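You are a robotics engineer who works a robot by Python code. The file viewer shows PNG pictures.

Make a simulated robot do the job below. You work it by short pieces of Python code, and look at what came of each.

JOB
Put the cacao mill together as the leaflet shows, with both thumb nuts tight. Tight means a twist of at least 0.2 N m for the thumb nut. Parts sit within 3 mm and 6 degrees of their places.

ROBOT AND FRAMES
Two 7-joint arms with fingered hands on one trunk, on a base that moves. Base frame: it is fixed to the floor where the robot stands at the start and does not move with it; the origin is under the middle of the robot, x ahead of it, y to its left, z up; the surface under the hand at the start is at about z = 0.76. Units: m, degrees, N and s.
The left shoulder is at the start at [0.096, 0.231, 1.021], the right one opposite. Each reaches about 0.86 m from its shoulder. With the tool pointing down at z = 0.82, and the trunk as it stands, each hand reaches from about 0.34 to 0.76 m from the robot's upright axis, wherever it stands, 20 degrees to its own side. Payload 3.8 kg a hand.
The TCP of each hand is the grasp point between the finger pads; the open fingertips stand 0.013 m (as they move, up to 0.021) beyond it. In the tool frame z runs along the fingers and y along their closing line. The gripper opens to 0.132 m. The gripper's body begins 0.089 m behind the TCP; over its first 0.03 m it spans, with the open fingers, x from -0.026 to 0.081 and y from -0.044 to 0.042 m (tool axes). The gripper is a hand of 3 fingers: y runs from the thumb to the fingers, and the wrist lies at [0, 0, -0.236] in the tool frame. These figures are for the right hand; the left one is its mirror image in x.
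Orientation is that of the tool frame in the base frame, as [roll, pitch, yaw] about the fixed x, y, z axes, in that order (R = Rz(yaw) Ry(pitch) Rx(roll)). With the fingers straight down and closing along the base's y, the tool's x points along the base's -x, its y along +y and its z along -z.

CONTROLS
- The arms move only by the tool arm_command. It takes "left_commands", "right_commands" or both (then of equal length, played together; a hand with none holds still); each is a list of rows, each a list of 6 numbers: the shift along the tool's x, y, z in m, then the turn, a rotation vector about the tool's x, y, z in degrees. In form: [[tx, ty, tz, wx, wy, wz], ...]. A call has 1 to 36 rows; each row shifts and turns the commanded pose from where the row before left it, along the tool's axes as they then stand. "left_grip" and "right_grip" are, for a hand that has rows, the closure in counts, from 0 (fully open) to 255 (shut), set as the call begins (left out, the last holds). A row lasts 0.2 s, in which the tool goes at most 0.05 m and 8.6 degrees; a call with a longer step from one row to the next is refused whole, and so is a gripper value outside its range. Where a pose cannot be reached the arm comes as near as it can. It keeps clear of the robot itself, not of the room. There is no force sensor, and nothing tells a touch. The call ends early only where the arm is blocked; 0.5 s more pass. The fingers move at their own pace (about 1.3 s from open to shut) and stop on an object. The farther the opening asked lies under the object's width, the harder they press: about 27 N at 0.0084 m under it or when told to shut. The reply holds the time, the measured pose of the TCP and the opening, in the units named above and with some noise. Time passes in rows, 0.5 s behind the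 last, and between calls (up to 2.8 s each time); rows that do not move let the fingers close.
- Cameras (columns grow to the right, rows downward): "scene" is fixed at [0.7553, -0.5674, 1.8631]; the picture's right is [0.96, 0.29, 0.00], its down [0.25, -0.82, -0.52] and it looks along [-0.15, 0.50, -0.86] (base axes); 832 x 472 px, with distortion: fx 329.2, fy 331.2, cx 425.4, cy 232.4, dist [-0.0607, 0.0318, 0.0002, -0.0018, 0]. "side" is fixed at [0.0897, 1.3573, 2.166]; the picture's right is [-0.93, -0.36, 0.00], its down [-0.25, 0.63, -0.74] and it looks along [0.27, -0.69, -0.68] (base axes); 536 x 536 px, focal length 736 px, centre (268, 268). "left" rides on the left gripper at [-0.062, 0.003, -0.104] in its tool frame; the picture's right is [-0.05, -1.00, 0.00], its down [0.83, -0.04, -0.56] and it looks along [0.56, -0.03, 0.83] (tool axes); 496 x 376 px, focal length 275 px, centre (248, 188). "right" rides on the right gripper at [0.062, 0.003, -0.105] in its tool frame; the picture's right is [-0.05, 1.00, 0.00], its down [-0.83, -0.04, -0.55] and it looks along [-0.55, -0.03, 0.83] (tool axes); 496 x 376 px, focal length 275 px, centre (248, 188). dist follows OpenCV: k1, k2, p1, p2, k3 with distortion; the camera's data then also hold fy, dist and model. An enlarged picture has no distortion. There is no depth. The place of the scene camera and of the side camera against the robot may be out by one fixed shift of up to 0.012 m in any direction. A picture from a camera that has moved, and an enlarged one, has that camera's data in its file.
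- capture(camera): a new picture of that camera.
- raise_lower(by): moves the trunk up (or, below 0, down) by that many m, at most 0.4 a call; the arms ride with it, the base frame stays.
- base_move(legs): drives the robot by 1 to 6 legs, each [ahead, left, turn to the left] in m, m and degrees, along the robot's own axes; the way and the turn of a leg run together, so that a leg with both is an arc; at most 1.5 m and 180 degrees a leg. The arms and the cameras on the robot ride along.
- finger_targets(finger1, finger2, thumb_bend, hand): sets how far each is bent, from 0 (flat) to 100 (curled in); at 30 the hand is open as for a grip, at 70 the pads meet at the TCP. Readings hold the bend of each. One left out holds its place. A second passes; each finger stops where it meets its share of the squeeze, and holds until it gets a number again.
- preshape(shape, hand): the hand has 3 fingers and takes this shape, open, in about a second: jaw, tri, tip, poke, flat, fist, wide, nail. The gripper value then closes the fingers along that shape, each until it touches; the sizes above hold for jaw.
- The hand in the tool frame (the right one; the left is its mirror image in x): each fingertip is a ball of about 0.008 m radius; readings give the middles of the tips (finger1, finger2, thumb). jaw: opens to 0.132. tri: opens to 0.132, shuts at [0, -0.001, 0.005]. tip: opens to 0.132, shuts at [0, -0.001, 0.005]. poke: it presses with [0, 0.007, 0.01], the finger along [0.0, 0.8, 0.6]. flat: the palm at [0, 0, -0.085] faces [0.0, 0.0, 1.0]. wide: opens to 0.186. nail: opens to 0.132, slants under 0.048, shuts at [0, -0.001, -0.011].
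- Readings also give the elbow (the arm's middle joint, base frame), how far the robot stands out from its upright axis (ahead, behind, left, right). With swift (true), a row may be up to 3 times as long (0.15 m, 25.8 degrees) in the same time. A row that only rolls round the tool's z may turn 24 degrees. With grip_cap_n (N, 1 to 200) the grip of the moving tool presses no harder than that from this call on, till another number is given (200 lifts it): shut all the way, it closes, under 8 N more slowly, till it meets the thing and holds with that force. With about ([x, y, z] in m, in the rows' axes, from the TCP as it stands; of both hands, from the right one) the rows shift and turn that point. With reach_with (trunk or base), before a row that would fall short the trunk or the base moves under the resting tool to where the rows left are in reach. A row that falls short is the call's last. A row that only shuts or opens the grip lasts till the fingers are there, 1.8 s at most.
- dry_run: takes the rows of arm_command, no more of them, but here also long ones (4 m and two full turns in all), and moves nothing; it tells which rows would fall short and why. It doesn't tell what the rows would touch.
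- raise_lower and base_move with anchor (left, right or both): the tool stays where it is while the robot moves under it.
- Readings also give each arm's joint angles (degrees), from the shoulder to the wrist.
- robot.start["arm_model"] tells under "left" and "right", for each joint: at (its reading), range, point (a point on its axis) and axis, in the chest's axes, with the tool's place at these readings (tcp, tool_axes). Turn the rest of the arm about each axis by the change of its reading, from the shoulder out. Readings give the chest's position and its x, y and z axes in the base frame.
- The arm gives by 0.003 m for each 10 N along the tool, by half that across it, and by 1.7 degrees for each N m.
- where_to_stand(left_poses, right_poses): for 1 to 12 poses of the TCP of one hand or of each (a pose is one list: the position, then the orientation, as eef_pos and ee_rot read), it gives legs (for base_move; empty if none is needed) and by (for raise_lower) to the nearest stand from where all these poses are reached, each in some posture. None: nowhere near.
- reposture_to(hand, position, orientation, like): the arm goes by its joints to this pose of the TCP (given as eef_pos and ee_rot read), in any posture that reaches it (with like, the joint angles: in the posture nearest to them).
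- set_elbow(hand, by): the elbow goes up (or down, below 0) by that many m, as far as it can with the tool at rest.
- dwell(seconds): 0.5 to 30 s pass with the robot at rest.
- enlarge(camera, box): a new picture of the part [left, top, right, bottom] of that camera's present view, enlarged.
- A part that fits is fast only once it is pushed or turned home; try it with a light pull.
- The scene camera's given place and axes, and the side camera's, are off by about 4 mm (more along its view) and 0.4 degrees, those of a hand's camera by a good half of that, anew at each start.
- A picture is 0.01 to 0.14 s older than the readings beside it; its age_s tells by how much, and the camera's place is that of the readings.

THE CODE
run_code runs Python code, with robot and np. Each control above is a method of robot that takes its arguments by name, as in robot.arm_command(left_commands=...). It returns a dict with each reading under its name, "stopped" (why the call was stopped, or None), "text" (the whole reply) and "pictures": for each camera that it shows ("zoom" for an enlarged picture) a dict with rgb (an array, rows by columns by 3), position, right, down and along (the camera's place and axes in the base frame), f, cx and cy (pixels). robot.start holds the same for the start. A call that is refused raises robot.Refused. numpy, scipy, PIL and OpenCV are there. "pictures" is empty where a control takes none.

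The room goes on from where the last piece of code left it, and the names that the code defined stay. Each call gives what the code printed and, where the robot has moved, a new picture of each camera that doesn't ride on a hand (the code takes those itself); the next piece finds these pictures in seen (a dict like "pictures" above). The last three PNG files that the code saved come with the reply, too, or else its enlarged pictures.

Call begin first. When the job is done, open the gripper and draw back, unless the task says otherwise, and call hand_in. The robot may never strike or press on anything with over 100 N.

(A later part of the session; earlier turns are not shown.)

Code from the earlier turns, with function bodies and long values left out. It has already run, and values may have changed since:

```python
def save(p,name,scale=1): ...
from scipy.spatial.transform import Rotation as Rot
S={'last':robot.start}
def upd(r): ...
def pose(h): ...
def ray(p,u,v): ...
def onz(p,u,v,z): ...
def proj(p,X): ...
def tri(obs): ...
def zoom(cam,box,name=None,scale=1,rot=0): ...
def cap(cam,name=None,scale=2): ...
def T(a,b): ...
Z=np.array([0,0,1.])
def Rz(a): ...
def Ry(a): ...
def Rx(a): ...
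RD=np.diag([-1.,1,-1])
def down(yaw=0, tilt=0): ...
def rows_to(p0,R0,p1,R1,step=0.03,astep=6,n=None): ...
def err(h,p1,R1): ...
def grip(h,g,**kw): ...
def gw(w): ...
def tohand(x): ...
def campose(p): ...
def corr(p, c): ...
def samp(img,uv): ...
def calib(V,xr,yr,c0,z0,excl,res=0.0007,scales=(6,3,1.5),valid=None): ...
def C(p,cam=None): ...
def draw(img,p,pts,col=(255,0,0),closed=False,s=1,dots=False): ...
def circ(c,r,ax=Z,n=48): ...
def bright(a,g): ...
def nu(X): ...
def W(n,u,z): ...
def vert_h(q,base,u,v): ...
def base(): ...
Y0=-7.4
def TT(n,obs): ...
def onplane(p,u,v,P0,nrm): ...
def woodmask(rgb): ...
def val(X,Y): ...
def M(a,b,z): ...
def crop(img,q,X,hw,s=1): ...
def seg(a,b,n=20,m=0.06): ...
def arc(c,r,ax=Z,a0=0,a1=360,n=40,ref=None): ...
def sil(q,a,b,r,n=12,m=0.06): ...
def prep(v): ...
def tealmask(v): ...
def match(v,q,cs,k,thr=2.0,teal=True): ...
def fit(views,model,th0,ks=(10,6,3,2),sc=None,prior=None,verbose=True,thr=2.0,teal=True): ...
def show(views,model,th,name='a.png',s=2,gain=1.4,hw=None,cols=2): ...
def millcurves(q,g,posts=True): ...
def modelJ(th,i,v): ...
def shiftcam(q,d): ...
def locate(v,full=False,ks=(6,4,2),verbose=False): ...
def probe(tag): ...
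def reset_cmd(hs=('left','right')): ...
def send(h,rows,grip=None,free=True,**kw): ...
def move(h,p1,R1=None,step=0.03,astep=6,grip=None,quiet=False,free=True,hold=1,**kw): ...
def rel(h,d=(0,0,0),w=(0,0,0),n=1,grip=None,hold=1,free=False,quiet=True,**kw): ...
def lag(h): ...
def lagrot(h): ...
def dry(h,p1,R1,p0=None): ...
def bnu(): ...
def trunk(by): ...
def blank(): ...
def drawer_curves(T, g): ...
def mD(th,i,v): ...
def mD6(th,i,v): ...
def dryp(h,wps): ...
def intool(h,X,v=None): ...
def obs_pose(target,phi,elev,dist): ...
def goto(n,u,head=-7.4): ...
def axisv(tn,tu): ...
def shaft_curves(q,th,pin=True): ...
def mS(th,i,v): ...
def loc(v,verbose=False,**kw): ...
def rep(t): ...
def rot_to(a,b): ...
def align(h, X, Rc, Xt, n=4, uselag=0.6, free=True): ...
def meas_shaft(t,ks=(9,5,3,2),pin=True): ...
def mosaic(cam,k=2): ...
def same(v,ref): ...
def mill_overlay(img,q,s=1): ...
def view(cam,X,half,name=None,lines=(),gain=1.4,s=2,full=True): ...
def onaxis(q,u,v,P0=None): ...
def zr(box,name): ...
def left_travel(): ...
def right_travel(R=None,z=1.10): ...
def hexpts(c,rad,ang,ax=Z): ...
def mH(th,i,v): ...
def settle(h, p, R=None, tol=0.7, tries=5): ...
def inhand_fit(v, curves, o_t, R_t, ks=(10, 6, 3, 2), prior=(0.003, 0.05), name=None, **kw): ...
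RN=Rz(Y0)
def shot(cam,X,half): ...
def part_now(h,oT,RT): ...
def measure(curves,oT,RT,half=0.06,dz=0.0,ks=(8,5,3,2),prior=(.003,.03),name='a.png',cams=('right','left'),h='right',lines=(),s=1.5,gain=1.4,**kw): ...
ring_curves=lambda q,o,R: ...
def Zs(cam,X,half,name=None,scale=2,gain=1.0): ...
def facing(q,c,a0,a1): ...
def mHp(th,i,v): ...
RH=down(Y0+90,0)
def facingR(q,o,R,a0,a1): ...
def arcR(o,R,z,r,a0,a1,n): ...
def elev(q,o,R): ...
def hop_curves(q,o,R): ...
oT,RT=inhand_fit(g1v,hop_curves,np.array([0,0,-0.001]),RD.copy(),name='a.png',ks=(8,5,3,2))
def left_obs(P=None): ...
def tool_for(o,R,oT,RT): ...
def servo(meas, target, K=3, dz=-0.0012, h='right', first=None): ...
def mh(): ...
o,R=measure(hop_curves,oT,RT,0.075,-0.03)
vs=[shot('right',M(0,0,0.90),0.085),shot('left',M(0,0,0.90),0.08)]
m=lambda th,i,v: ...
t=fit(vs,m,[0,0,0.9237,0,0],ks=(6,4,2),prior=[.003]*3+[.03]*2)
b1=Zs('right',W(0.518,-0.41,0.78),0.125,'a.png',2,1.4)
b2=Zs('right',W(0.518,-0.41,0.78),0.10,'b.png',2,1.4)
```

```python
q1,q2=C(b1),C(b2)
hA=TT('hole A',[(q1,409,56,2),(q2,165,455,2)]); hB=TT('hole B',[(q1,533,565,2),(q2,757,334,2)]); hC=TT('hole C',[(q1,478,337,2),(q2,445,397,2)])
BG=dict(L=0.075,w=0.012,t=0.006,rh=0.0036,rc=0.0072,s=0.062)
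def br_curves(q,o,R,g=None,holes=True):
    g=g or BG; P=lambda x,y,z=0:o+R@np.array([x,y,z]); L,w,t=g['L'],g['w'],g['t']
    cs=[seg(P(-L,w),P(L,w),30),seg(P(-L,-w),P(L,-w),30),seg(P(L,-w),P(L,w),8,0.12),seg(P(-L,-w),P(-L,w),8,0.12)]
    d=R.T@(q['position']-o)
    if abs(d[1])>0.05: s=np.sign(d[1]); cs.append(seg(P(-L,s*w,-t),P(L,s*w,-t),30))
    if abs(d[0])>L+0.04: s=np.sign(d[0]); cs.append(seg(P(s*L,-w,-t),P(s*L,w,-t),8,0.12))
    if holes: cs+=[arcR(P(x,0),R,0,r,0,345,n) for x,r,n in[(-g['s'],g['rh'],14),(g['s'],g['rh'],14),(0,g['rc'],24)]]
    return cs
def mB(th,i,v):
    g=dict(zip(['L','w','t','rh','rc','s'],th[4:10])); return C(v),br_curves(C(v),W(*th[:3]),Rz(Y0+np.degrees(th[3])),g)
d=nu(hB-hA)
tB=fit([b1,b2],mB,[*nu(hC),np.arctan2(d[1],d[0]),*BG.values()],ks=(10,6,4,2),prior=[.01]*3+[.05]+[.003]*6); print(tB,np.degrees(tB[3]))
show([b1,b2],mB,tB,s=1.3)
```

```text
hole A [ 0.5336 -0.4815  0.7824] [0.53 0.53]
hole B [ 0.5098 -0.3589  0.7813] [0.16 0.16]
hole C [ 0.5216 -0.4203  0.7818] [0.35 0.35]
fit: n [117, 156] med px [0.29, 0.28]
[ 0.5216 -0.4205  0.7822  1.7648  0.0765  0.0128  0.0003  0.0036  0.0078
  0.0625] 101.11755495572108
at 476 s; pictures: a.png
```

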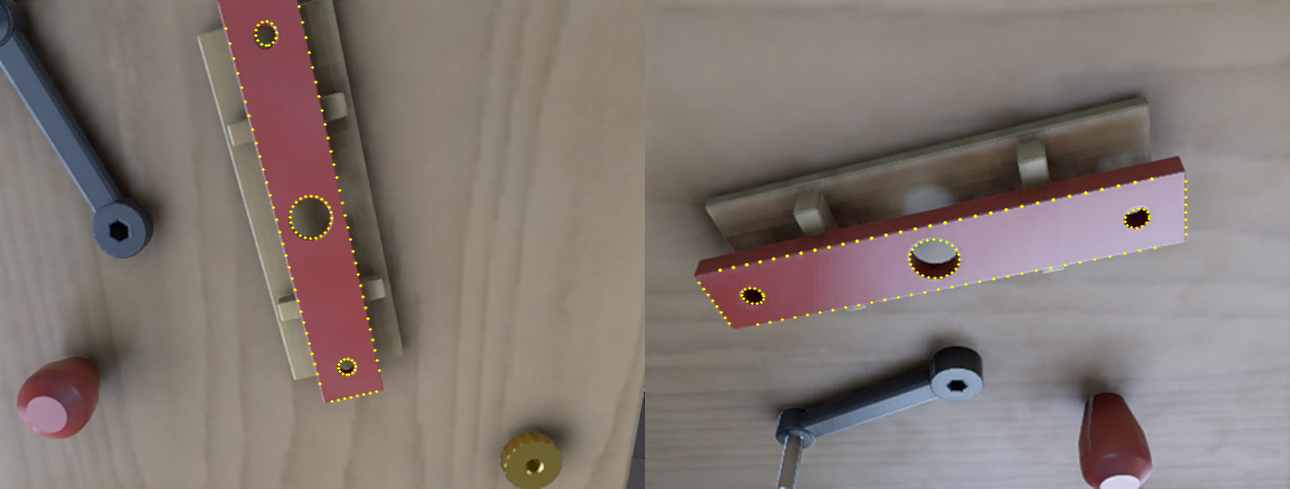

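```python
cn=onz(q2,831/2,265/2,tB[2]); zb=vert_h(q2,cn,822/2,240/2); cn2=onz(q2,77/2,423/2,tB[2]); print(tB[2]-zb[0],tB[2]-vert_h(q2,cn2,85/2,401/2)[0])
BG=dict(L=0.0762,w=0.0128,t=0.008,rh=0.0036,rc=0.0078,s=0.0622)
RB=down(Y0+101.1,0)
move('right',W(tB[0],tB[1],0.86),RB,grip=gw(0.05))
P=W(tB[0],tB[1],0.7828)
move('right',P,RB,step=0.01); settle('right',P,tol=0.8,tries=7)
r=grip('right',255,grip_cap_n=15); r=rel('right',hold=3,quiet=False); print(r['right_fingertips'])
rel('right',(0,0,0.02),n=5,free=True); rel('right',(0,0,0.06),n=4,free=True,quiet=False)
g1v=mosaic('right')
oT,RT=inhand_fit(g1v,br_curves,np.array([0,0,0.0006]),RD.copy(),ks=(12,8,5,3,2))
p,R=pose('right'); show([g1v],lambda th,i,v:(C(v),br_curves(C(v),p+R@oT,R@RT)),None,s=1)
```

```text
0.00806088921168513 0.006924244838381499
right at [ 0.5215 -0.4196  0.8606] err [-0.1  0.9  0.6] [ 0.1 -0.4 -0.3] J [109, 59, -82, 102, 94, -80, -125] w 0.0499
right at [ 0.5216 -0.4194  0.7814] err [-0.1  1.1 -1.4] [ 0.1 -0.3 -0.3] J [101, 56, -85, 100, 86, -74, -125] w 0.0499
right settled [ 0.5 -0.8 -0.8] 6
right at [ 0.5221 -0.4214  0.7816] lag [ 0.5 -0.8 -1.5] w 0.0221
[[0.0122, 0.0194, 0.0048], [-0.0113, 0.0186, 0.0051], [0.0004, -0.0176, 0.0042]]
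right at [ 0.5233 -0.4213  0.8636] lag [ 1.1 -0.5  0.4] w 0.0221
fit: n [99] med px [0.24]
in hand mm [-0.7   1.01  0.85] turn [ 0.26 -0.27 -0.07]
at 492 s; pictures: scene, side, a.png
```

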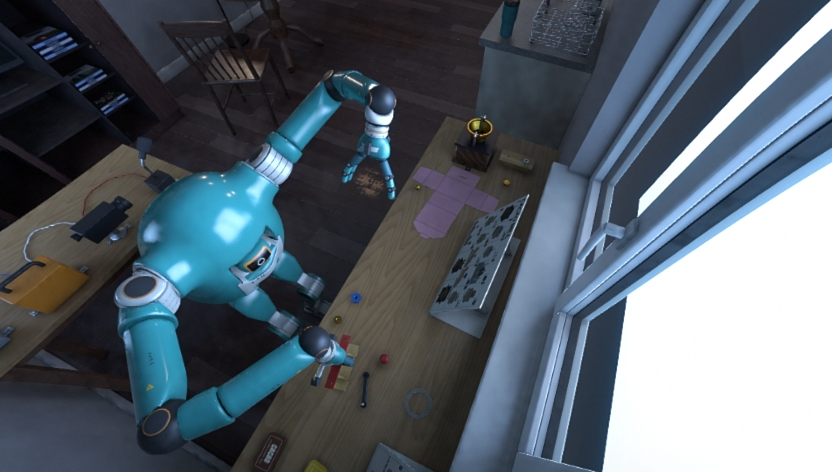

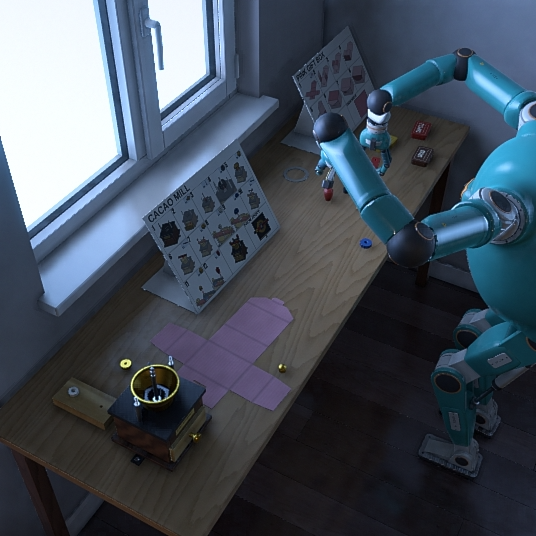

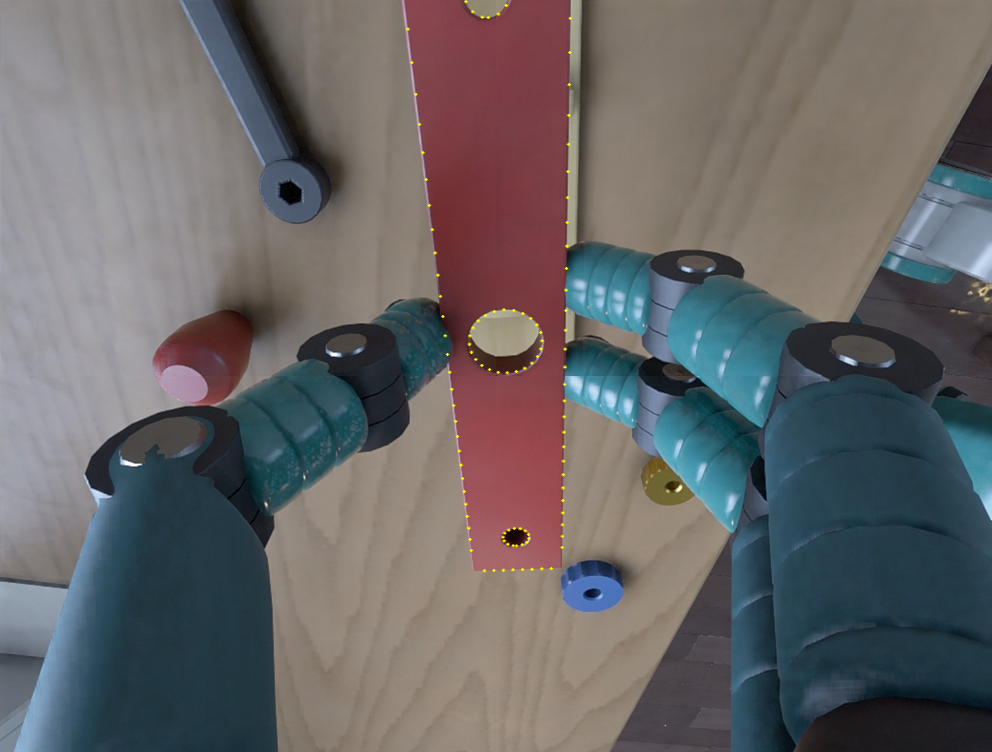

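```python
right_travel(RH,1.09)
goto(0.05,0.63)
p,Rt=tool_for(M(0,0,1.03),Rz(Y0+90),oT,RT)
move('right',p,Rt,step=0.02)
OBS=obs_pose(M(0,0,0.93),50,16,0.29)
left_obs()
move('right',p-Z*0.036,Rt,step=0.01)
HOP=M(-0.0004,-0.0014,0.924)
_mc=millcurves
def millcurves(q,g,posts=True):
    e=elev(q,M(0,0,0.92),np.eye(3))
    if e>45: return _mc(q,g,False)+[arc(HOP,0.0482,Z,0,354,60)]
    return _mc(q,g,True)
o,R=measure(br_curves,oT,RT,0.10,-0.02)
```

```text
base [0.0498 0.6211] -7.0 stopped None t 503.5
right at [0.596  0.6039 1.0334] err [ 1.9 -1.4  2.6] [ 0.5 -0.2  0.3] J [129, 39, -78, 72, 107, -97, -118] w 0.0221
  off the aim by [1.7 8.4 6.5] [ 0.3  0.2 -1.8] ['left hand out of reach, approached as far as the arm can: row 6 (row 6: joint 4, 6 at its end (1 is at the shoulder); short by 0.008 m and 2.0 degrees)']
right at [0.5943 0.6043 0.9944] err [ 0.2 -1.  -0.4] [ 0.1 -0.1 -0. ] J [125, 39, -78, 75, 104, -94, -116] w 0.0221
fit: n [91, 102] med px [0.57, 0.36]
part [  1.9   -1.03 994.16] tilt [-0.17  1.57] yaw 90.15 | fit moved [ 1.6  0.5 -0.9] [-1.6 -0.1  0.2] lag [ 0.1 -0.7 -0.3] camshift [array([ 0. , -0.5,  1.6]), array([-0.9,  0.5, -0.1])]
at 514 s; pictures: scene, side, a.png
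```

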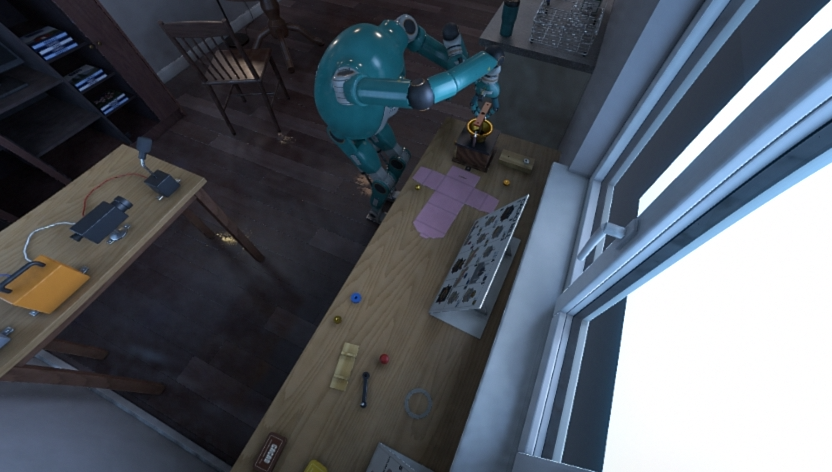

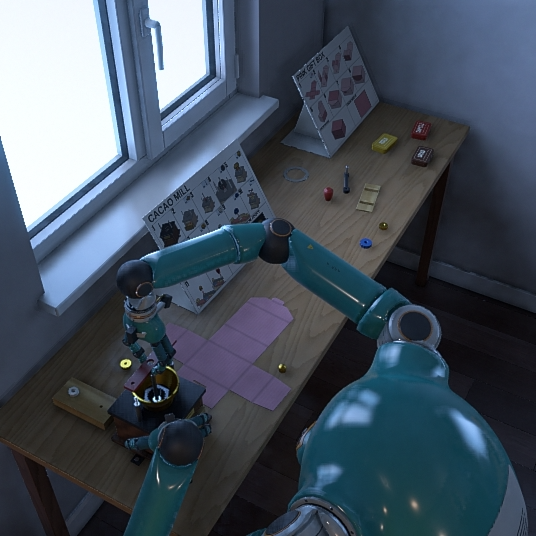

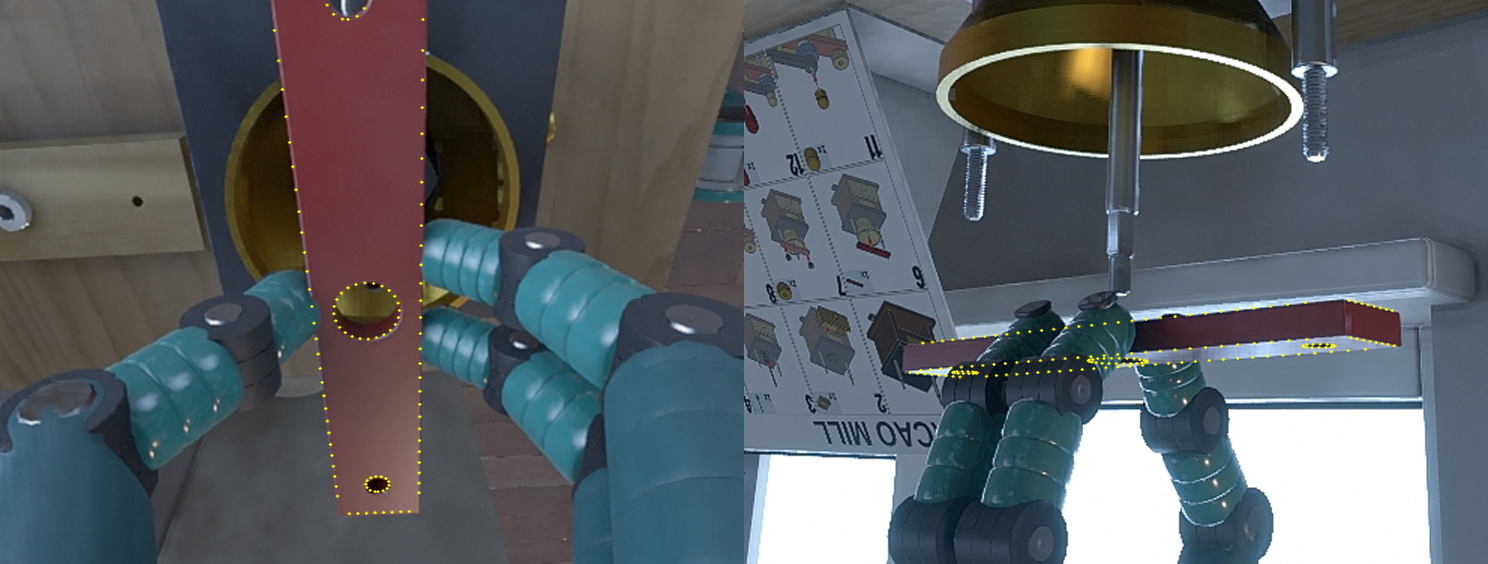

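```python
align('right',o,Rz(Y0+90)@R.T,M(0,0,0.987),n=3)
rel('right',(0,0,-0.024),n=8,hold=2,quiet=False)
o,R=measure(br_curves,oT,RT,0.10,-0.01,name=None)
a=Zs('right',M(0,-0.062,0.952),0.015); b=Zs('left',M(0,0,0.952),0.085)
vs=S['vs']; show(vs,lambda th,i,v:(v['q'],br_curves(v['q'],o,R)),None,'a.png',s=1.5)
save(bright(a['rgb'],1.4),'b.png')
```

```text
right at [0.5932 0.6062 0.9637] lag [0.8 0.7 0.4] w 0.0221
fit: n [95, 110] med px [0.62, 0.33]
part [ -0.23  -0.1  963.28] tilt [-0.17  0.3 ] yaw 90.13 | fit moved [-0.4 -0.7  0.1] [-1.5 -0.4  0.2] lag [0.8 0.7 0.4] camshift [array([ 1.2, -0.4,  0.3]), array([-1. ,  0.5,  0. ])]
at 517 s; pictures: scene, side, a.png, b.png
```

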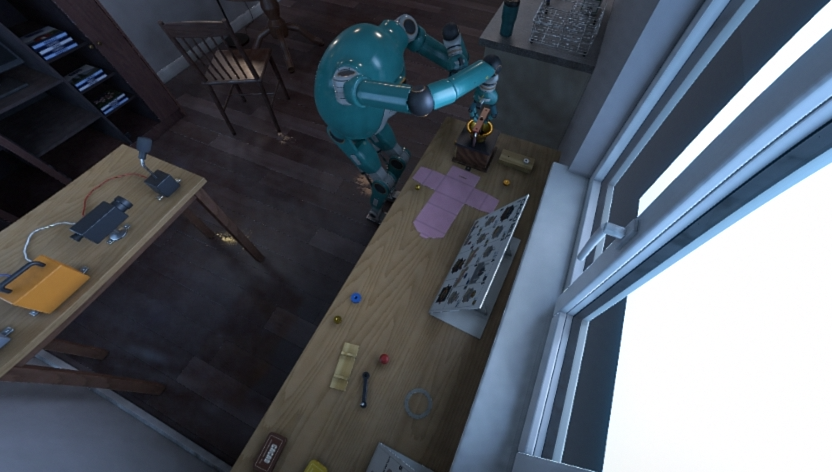

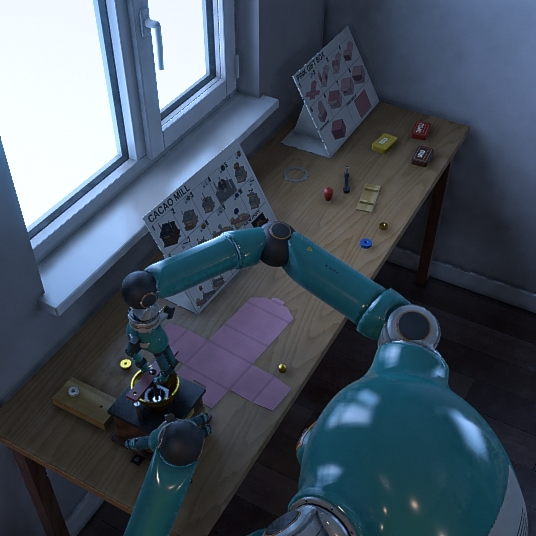

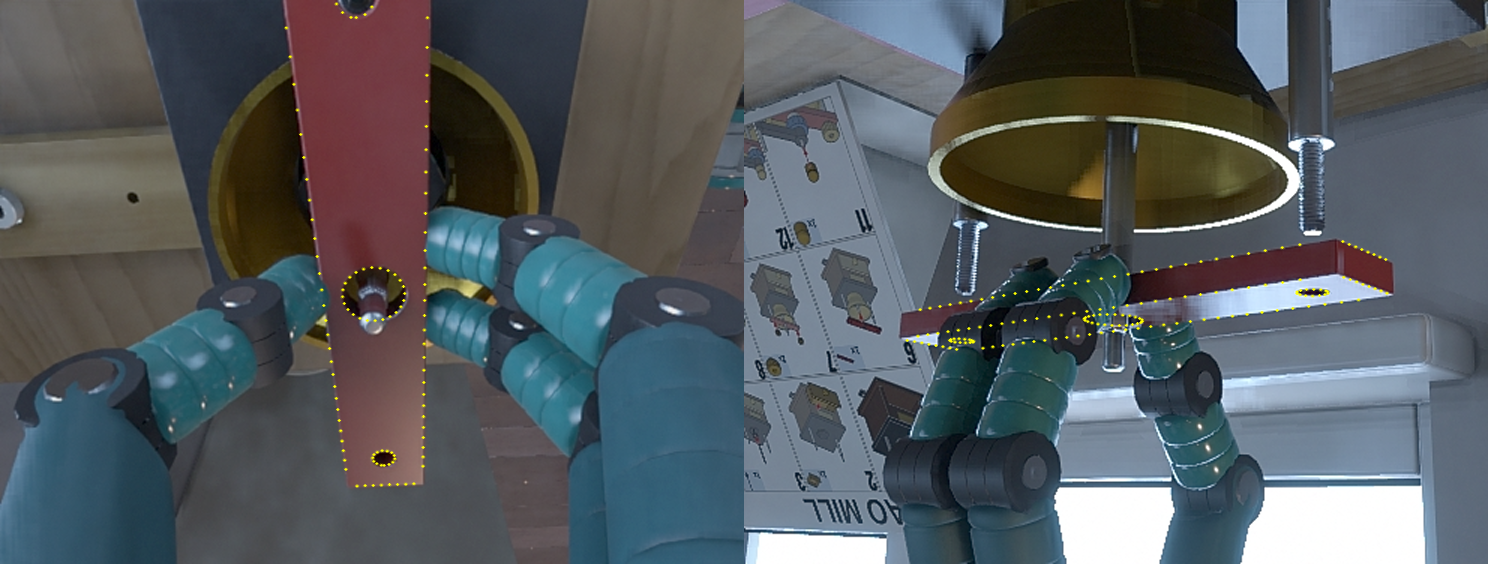

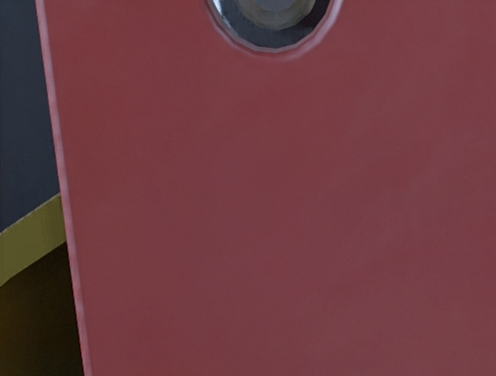

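```python
ims=[]
rel('right',(0.0004,0.0003,-0.004),n=3,quiet=False)
for d in [0.004,0.003,0.003]:
    rel('right',(0,0,-d),n=3,quiet=False)
    ims.append(bright(Zs('left',M(0,0,0.945),0.09)['rgb'],1.4))
    if lag('right')[2]>2.2: break
while len(ims)<3: ims.append(ims[-1])
save(np.hstack(ims),'a.png')
o,R=measure(br_curves,oT,RT,0.10,-0.01,name=None)
```

```text
right at [0.5943 0.6056 0.9594] lag [ 1.5 -0.3  0.1] w 0.0221
right at [0.5924 0.6068 0.9568] lag [-0.4  1.   1.5] w 0.0221
right at [0.5927 0.6059 0.9529] lag [-0.1  0.   0.6] w 0.022
right at [0.5923 0.6061 0.9512] lag [-0.5  0.2  1.9] w 0.022
fit: n [92, 101] med px [0.59, 0.27]
part [ -0.36   0.06 949.63] tilt [-0.28  0.4 ] yaw 89.9 | fit moved [ 0.3 -0.6 -0.1] [-1.5 -0.4  0. ] lag [-0.5  0.2  1.9] camshift [array([ 1.2, -0.1, -0.7]), array([-1.1,  0.7,  0.2])]
at 521 s; pictures: scene, side, a.png
```

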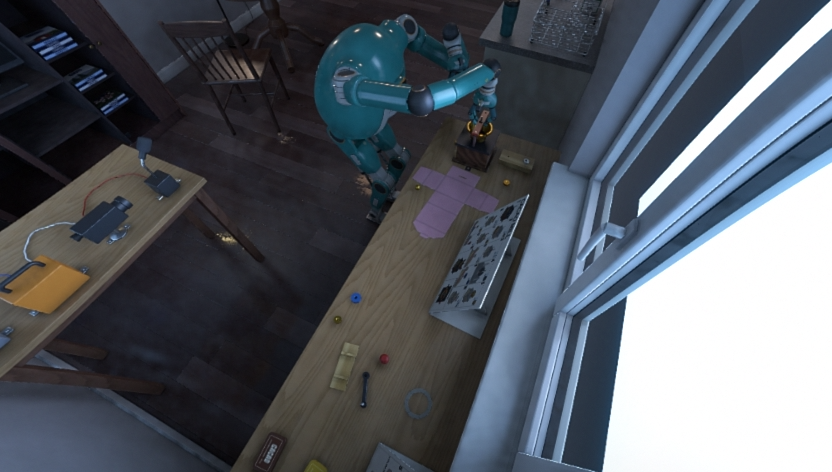

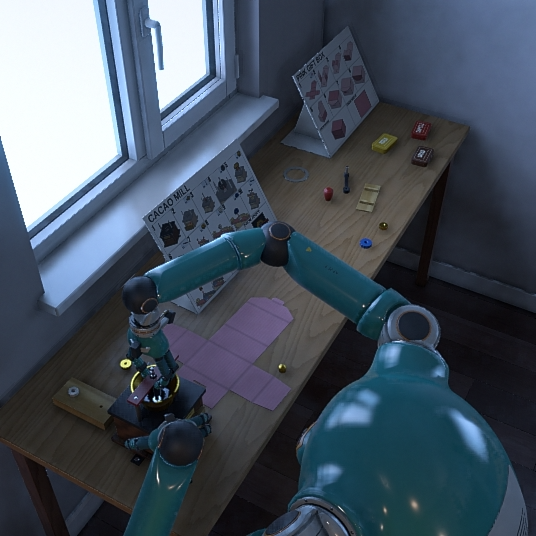

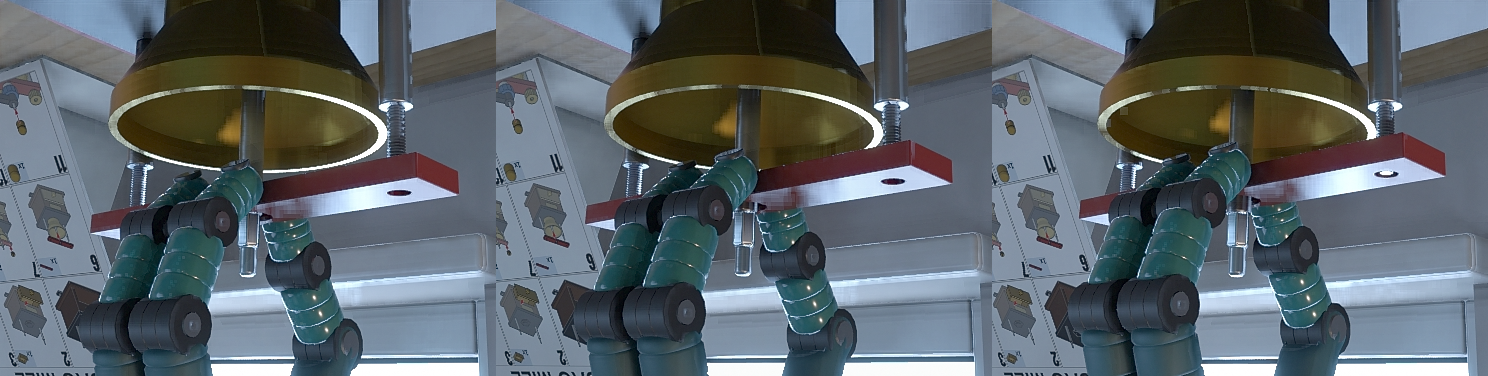

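```python
for d in [0.005,0.005,0.004,0.002]:
    rel('right',(0,0,-d),n=3,quiet=False)
    if lag('right')[2]>3: break
o,R=measure(br_curves,oT,RT,0.10,-0.01,name=None)
if o[2]<0.9365:
    grip('right',gw(0.042)); rel('right',hold=4)
    rel('right',(0,0,0.09),n=9,free=True,quiet=False)
vs=[shot('right',M(0,0,0.93),0.11),shot('left',M(0,0,0.93),0.10)]
m=lambda th,i,v:(v['q'],br_curves(v['q'],M(*th[:3]),Rot.from_rotvec(W(*th[3:6])).as_matrix()@Rz(Y0+90)))
t=fit(vs,m,[0,0,0.934,0,0,0],ks=(6,4,2),prior=[.003]*3+[.03]*3); print(t[:3],np.degrees(t[3:])); show(vs,m,t,s=1.5)
```

```text
right at [0.5927 0.6068 0.9443] lag [-0.1  0.9 -0. ] w 0.022
right at [0.5917 0.6069 0.9392] lag [-1.1  1.  -0.1] w 0.022
right at [0.5917 0.6068 0.936 ] lag [-1.1  0.9  0.7] w 0.022
right at [0.5917 0.6068 0.9357] lag [-1.1  0.9  2.4] w 0.0221
fit: n [90, 97] med px [0.44, 0.37]
part [ -0.73   0.11 934.69] tilt [-0.12  0.17] yaw 90.11 | fit moved [ 0.6 -1.6  1. ] [-1.4 -0.3  0. ] lag [-1.1  0.9  2.4] camshift [array([ 1.1,  0.3, -1.1]), array([-0.9,  0.5, -0. ])]
right at [0.5918 0.6061 1.0245] lag [-0.7  0.1  0.9] w 0.0421
fit: n [102, 162] med px [0.84, 0.22]
[-0.0008  0.0003  0.9347] [-0.1156 -0.1693  0.3377]
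at 530 s; pictures: scene, side, a.png
```

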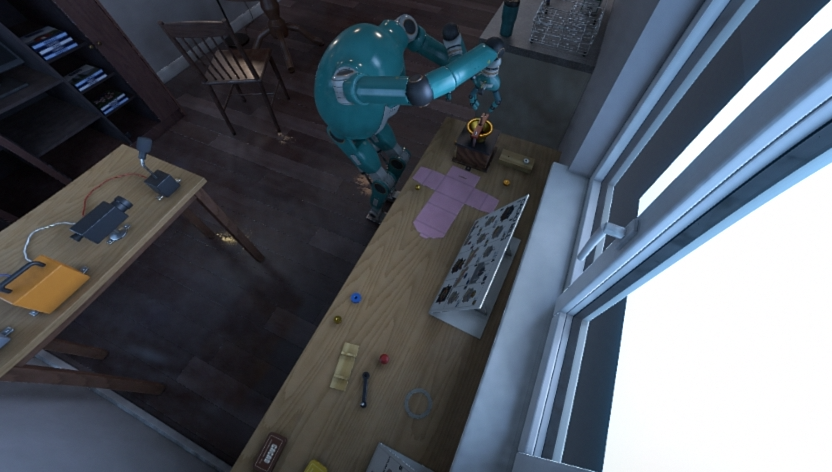

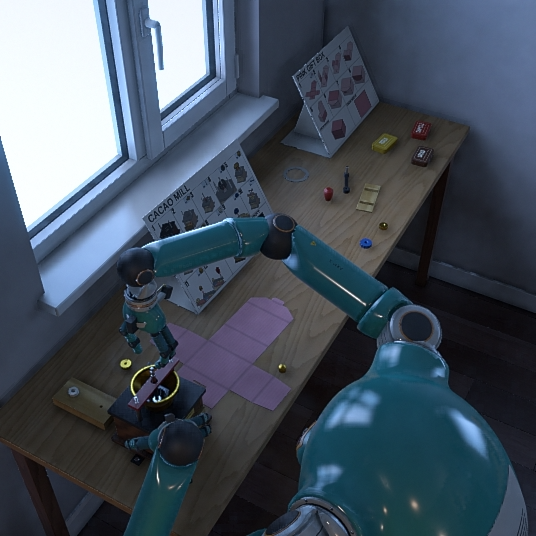

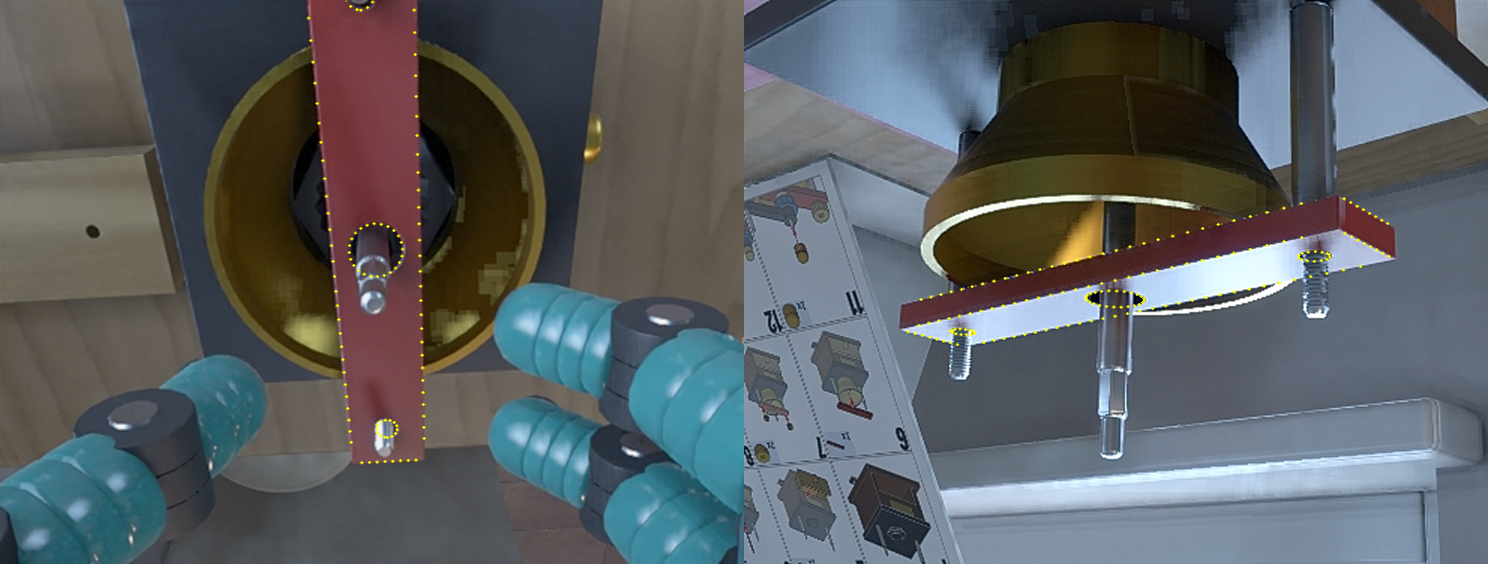

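```python
rel('right',(0,0,0.03),n=2,free=True)
left_travel(); right_travel(down(Y0+45,0))
goto(0.12,0.58)
move('right',W(0.74,0.46,1.02),down(Y0+45,0),grip=gw(0.05))
move('right',W(0.765,0.49,0.86),down(Y0+45,-8),hold=3)
n1=Zs('right',W(0.773,0.4996,0.77),0.028,None)
move('right',W(0.773,0.47,0.80),down(Y0+90,22),step=0.015,hold=3)
n2=Zs('right',W(0.773,0.4996,0.768),0.025,None)
save(np.hstack([bright(n1['rgb'],1.3),bright(n2['rgb'],1.3)]),'a.png',1.5)
```

```text
base [0.119  0.5851] -6.9 stopped None t 538.7
right at [0.7411 0.4595 1.0178] err [ 1.1 -0.5 -2.2] [ 0.   0.  -0.1] J [125, 44, -80, 57, 104, -98, -93] w 0.0492
right at [0.7651 0.4907 0.8593] err [ 0.1  0.7 -0.7] [ 0.  -0.1  0.1] J [115, 25, -86, 34, 99, -92, -102] w 0.0492
right at [0.7734 0.4687 0.7997] err [ 0.4 -1.3 -0.3] [ 0.1 -0.3 -0.1] J [98, 43, -72, 53, 106, -71, -153] w 0.0492
at 545 s; pictures: scene, side, a.png
```

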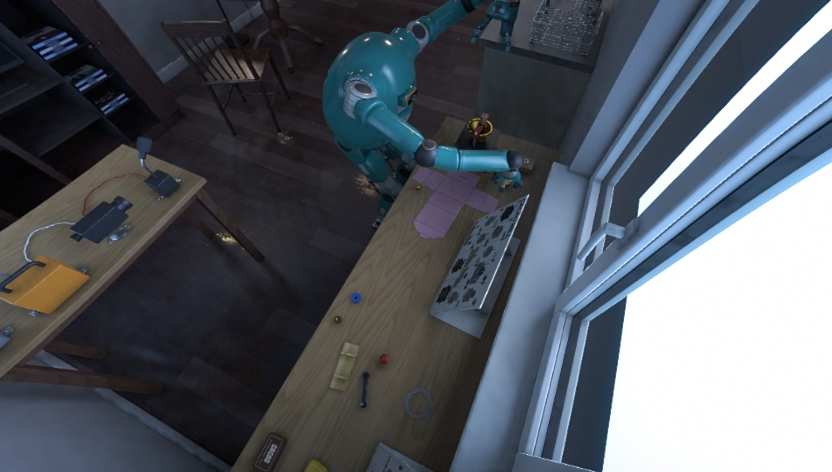

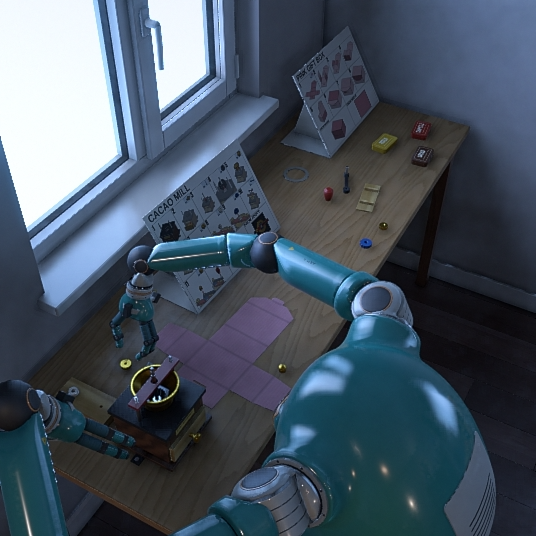

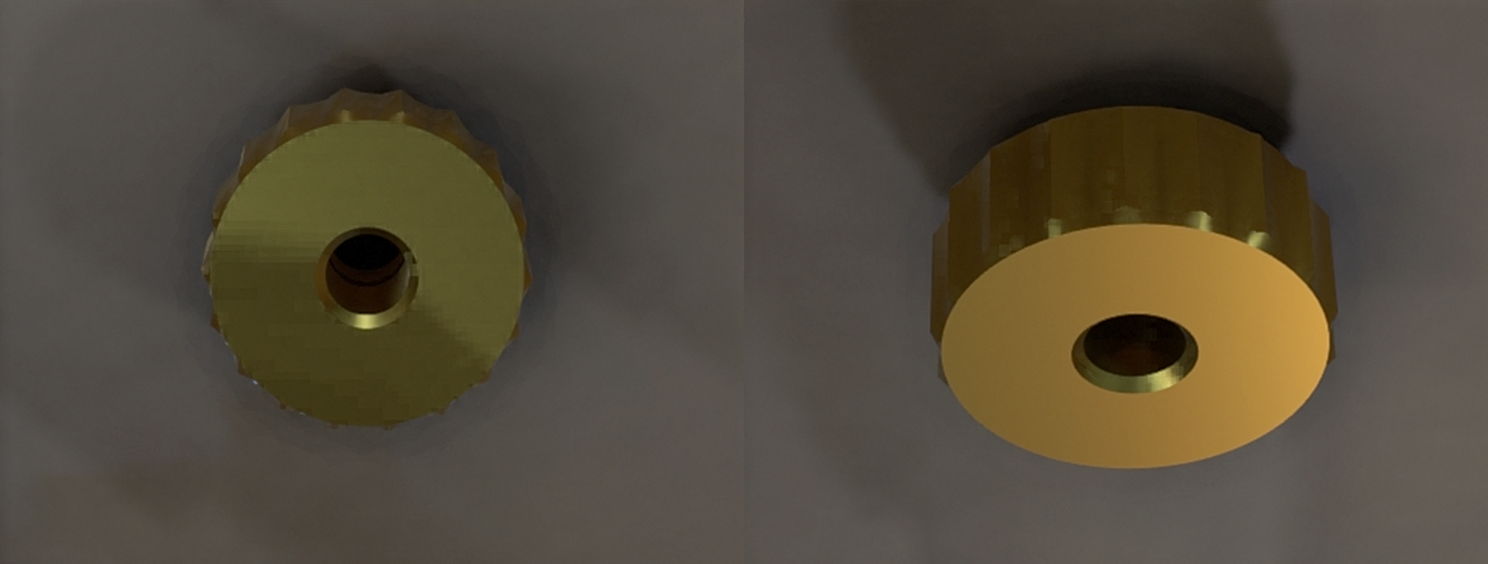

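```python
q1,q2=C(n1),C(n2)
c=TT('c',[(q1,367,277,1.5),(q2,1135-744,353,1.5)])
mN=lambda th,i,v:(C(v),[arc(W(*th[:3]),th[3],Z,0,354,60),arc(W(*th[:3]),th[4],Z,0,345,24)])
tN=fit([n1,n2],mN,[*nu(c),0.0125,0.004],ks=(14,9,5,3)); print(tN)
c=W(*tN[:3]); dd=(q2['position']-c)*[1,1,0]; dd/=np.linalg.norm(dd)
print('knurl bottom',vert_h(q2,c+dd*(tN[3]+0.0005),(1135-744)/1.5,106/1.5))
show([n1,n2],mN,tN,s=1)
```

```text
c [0.7719 0.498  0.7757] [0.05 0.05]
fit: n [84, 84] med px [0.29, 0.21]
[0.7719 0.498  0.7758 0.0126 0.0041]
knurl bottom (np.float64(0.7663942950546806), np.float64(0.0004085088706403215))
at 545 s; pictures: a.png
```

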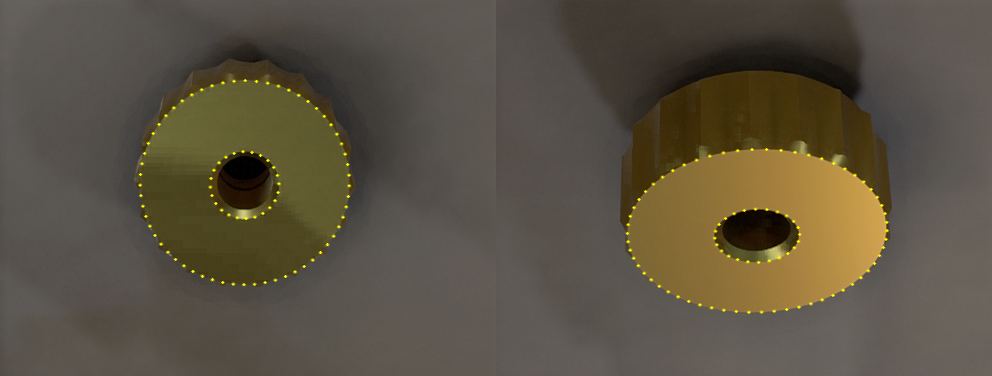

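```python
def pick(c,yaw,ztcp,wopen,cap_n=12,yoff=0.0015,zhi=0.06,lift=0.06,tol=0.7):
    R=down(Y0+yaw,0); P=W(c[0],c[1],ztcp)-R[:,1]*yoff
    move('right',P+Z*zhi,R,grip=gw(wopen),quiet=True)
    move('right',P+Z*0.012,R,step=0.012,quiet=True); move('right',P,R,step=0.004,quiet=True); settle('right',P,tol=tol,tries=8)
    r=grip('right',255,grip_cap_n=cap_n); r=rel('right',hold=3,quiet=False); print(r['right_fingertips'])
    if lift: rel('right',(0,0,0.016),n=4,free=True); rel('right',(0,0,lift-0.016),n=4,free=True,quiet=False)
def nut_curves(q,o,R,r=0.0126,h=0.0097):
    e=elev(q,o,R)
    cs=[arcR(o,R,0,r,0,354,60)] if e>6 else [arcR(o,R,0,r,*facingR(q,o,R,-80,80),24)]
    if e>12: cs.append(arcR(o,R,0,0.0041,0,345,24))
    if e<35: cs+=[arcR(o,R,-h,r+0.0004,*facingR(q,o,R,-70,70),20)]+sil(q,o-R[:,2]*h,o,r+0.0005,6,0.15)
    return cs
pick(tN,60,0.7758,0.045,cap_n=12)
g1v=Zs('right',pose('right')[0],0.03)
oT,RT=inhand_fit(g1v,nut_curves,np.array([0,0.0015,0.0]),RD.copy(),ks=(22,14,8,4,2),name='a.png',prior=(.003,.03))
```

```text
right settled [0.7 0.2 0.2] 0
right at [0.7738 0.4974 0.7759] lag [0.4 0.1 0.1] w 0.0187
[[0.012, 0.0167, 0.0052], [-0.0113, 0.0164, 0.0047], [-0.0004, -0.0191, 0.004]]
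right at [0.7736 0.4978 0.8367] lag [0.3 0.4 0.7] w 0.0187
fit: n [62] med px [0.24]
in hand mm [0.72 1.61 0.02] turn [0.44 0.47 0.04]
at 555 s; pictures: scene, side, a.png
```

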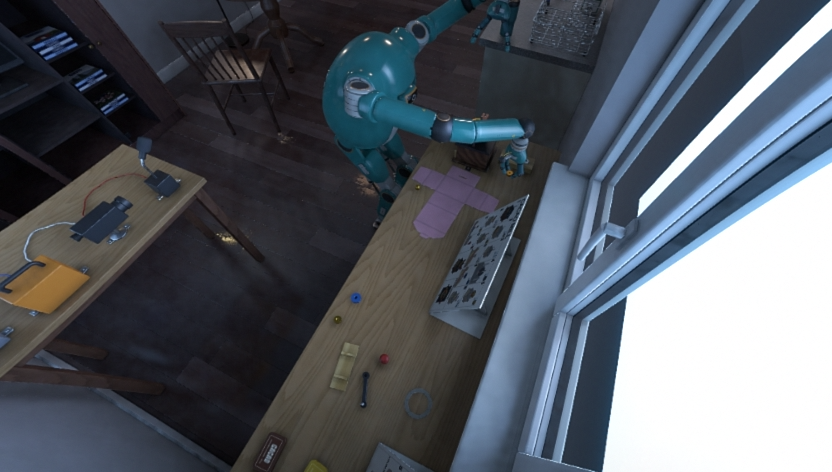

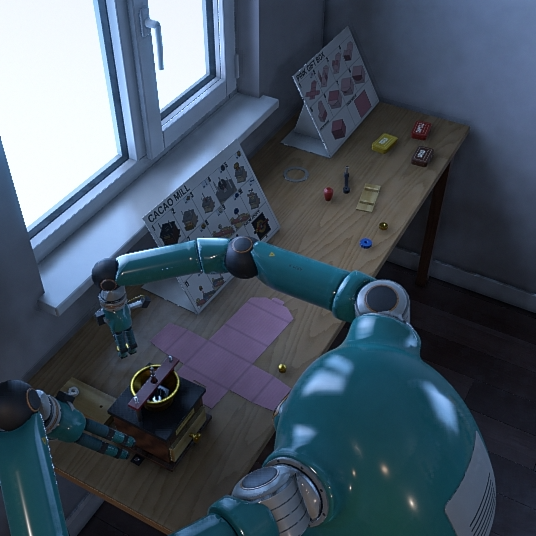

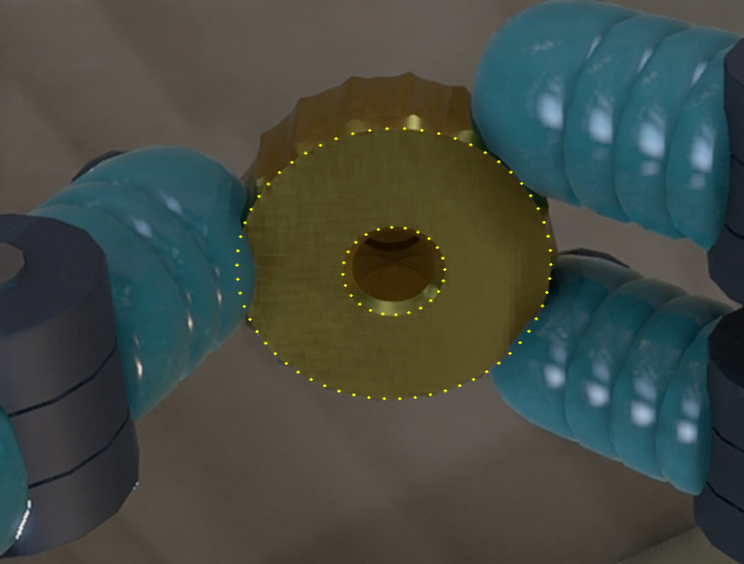

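```python
move('right',W(0.75,0.49,1.05),down(Y0+60,0),step=0.02,quiet=True)
move('right',W(0.62,0.50,1.06),down(Y0+90,0),step=0.02,quiet=True)
goto(0.04,0.66)
SL=M(0,0.062,0); SR=M(0,-0.062,0)
p,Rt=tool_for(SL+Z*1.02,Rz(Y0+90),oT,RD.copy())
move('right',p,Rt,step=0.02)
OBS=obs_pose(SL+Z*0.945,20,10,0.26)
left_obs()
move('right',p-Z*0.047,Rt,step=0.008,hold=2)
def millcurves(q,g,posts=True):
    e=elev(q,M(0,0,0.92),np.eye(3))
    br=br_curves(q,BRO,BRR,holes=False)
    if e>40: return _mc(q,g,False)+[arc(HOP,0.0482,Z,0,354,60)]+br[:4]
    return _mc(q,g,True)+br
BRO=M(-0.0008,0.0003,0.9347); BRR=Rz(Y0+90.3)
o,R=measure(nut_curves,oT,RT,0.032,-0.01,ks=(14,9,5,3),prior=(.003,.02))
```

```text
base [0.0377 0.6628] -7.1 stopped None t 560.8
right at [0.5948 0.6703 1.0207] err [0.1 1.6 0.7] [ 0.1 -0.  -0.2] J [126, 33, -75, 66, 103, -98, -118] w 0.0187
right at [0.5952 0.6691 0.9723] err [ 0.5  0.4 -0.7] [ 0.1 -0.  -0.2] J [121, 33, -76, 70, 100, -94, -116] w 0.0187
fit: n [66, 26] med px [0.38, 0.43]
part [  0.16  64.64 969.71] tilt [-1.39 -2.62] yaw 89.77 | fit moved [-1.4  1.5 -1.5] [ 3.  -0.9 -0. ] lag [ 0.3  0.3 -0.5] camshift [array([ 1.1,  0.7, -1.1]), array([-0.7, -0.1, -2.5])]
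at 567 s; pictures: scene, side, a.png
```

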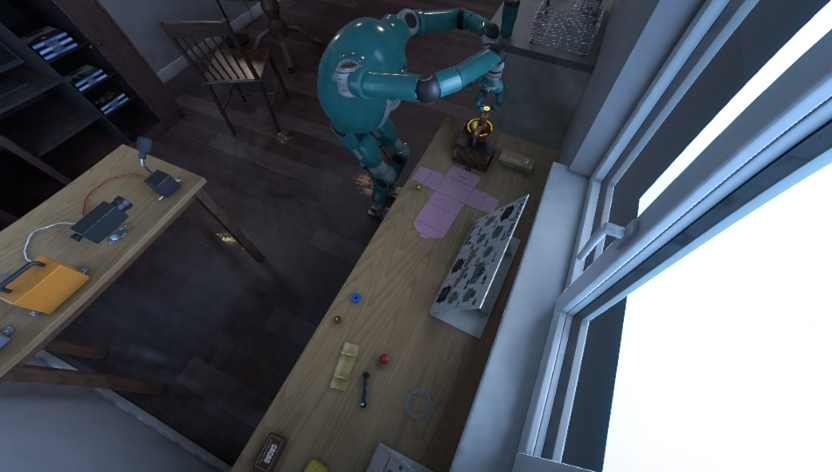

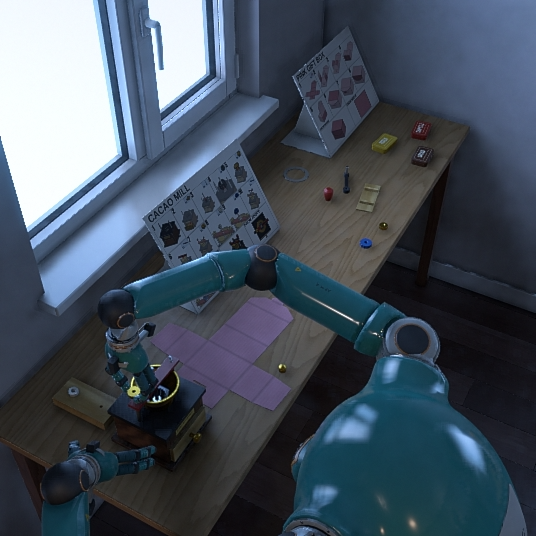

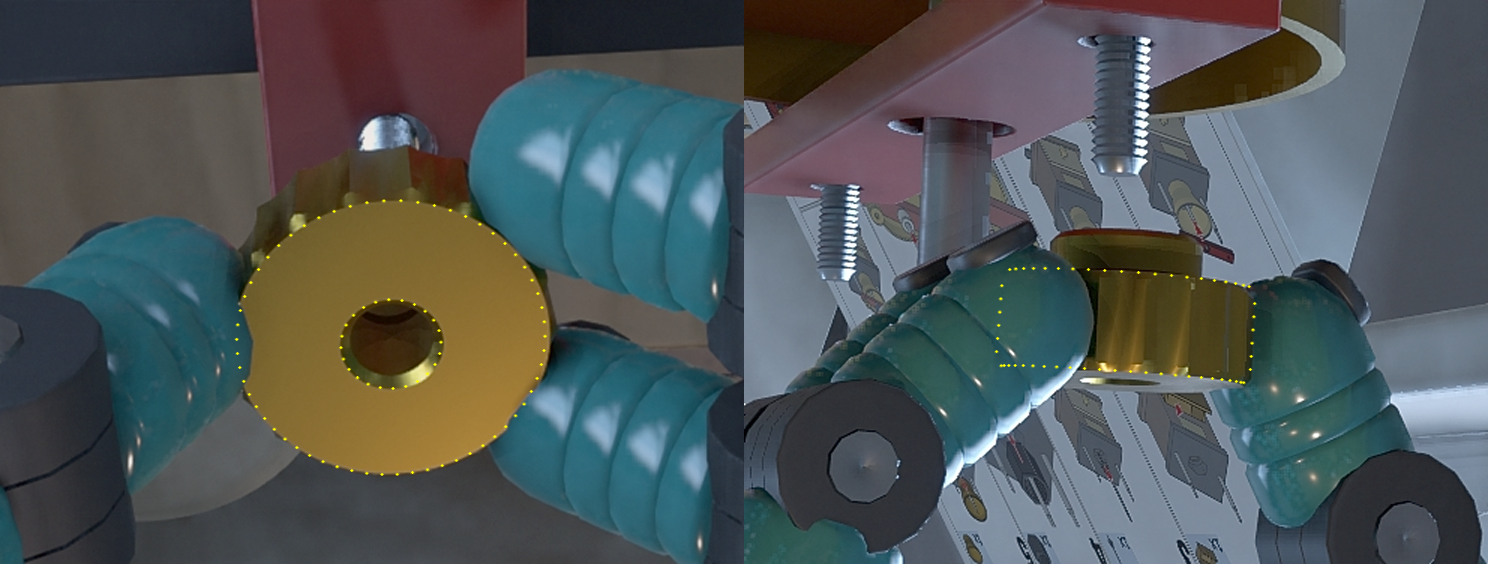

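```python
RT=RD.copy()
def mn():
    o,R=measure(nut_curves,oT,RT,0.032,-0.01,ks=(22,14,9,5,3),prior=(.003,.001),name=None,verbose=False); return o-Z*0.014
servo(mn,SL,K=4,dz=-0.0008)
o,R=measure(nut_curves,oT,RT,0.032,-0.01,ks=(22,14,9,5,3),prior=(.003,.001))
```

```text
part [  0.01  64.24 970.21] tilt [-0.01 -0.11] yaw 89.8 | fit moved [-1.6  1.1 -1. ] [ 0. -0.  0.] lag [ 0.3  0.3 -0.5] camshift [array([ 1.1,  0.7, -1.1]), array([-0.7, -0.1, -2.5])]
  off [0.01 2.24] z 0.9562 -> step [-0.01 -2.24]
part [  0.58  61.53 969.38] tilt [-0.01 -2.88] yaw 89.8 | fit moved [ 0.4  3.6 -1.7] [ 2.8 -0.  -0. ] lag [-0.1 -1.1 -0.2] camshift [array([ 0.1, -0.9, -0.7]), array([-0.7, -0.2, -2.6])]
  off [ 0.58 -0.47] z 0.9554 -> step [-0.29  0.24]
part [  0.02  61.88 968.71] tilt [-0.01 -0.11] yaw 89.8 | fit moved [-1.   2.3 -1.1] [ 0. -0.  0.] lag [ 0.4 -1.2 -0.5] camshift [array([ 0.8,  0.6, -0.9]), array([-0.8,  0.2, -2.5])]
  off [ 0.02 -0.12] z 0.9547 -> step [-0.01  0.04]
part [  0.01  61.9  967.54] tilt [-0.01 -0.11] yaw 89.8 | fit moved [ 0.   1.  -1.9] [ 0. -0. -0.] lag [-1.1 -0.3 -0.5] camshift [array([ 1.2,  1. , -0.4]), array([-0.8, -0.2, -2.5])]
  off [ 0.01 -0.1 ] z 0.9535 -> step [-0.    0.03]
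fit: n [67, 27] med px [1.6, 0.55]
part [  0.05  61.91 967.51] tilt [-0.01 -0.11] yaw 89.8 | fit moved [ 0.   1.1 -2.1] [ 0. -0.  0.] lag [-1.1 -0.3  0.3] camshift [array([ 1.3,  0.9, -0.3]), array([-0.7, -0.1, -2.6])]
at 571 s; pictures: scene, side, a.png
```

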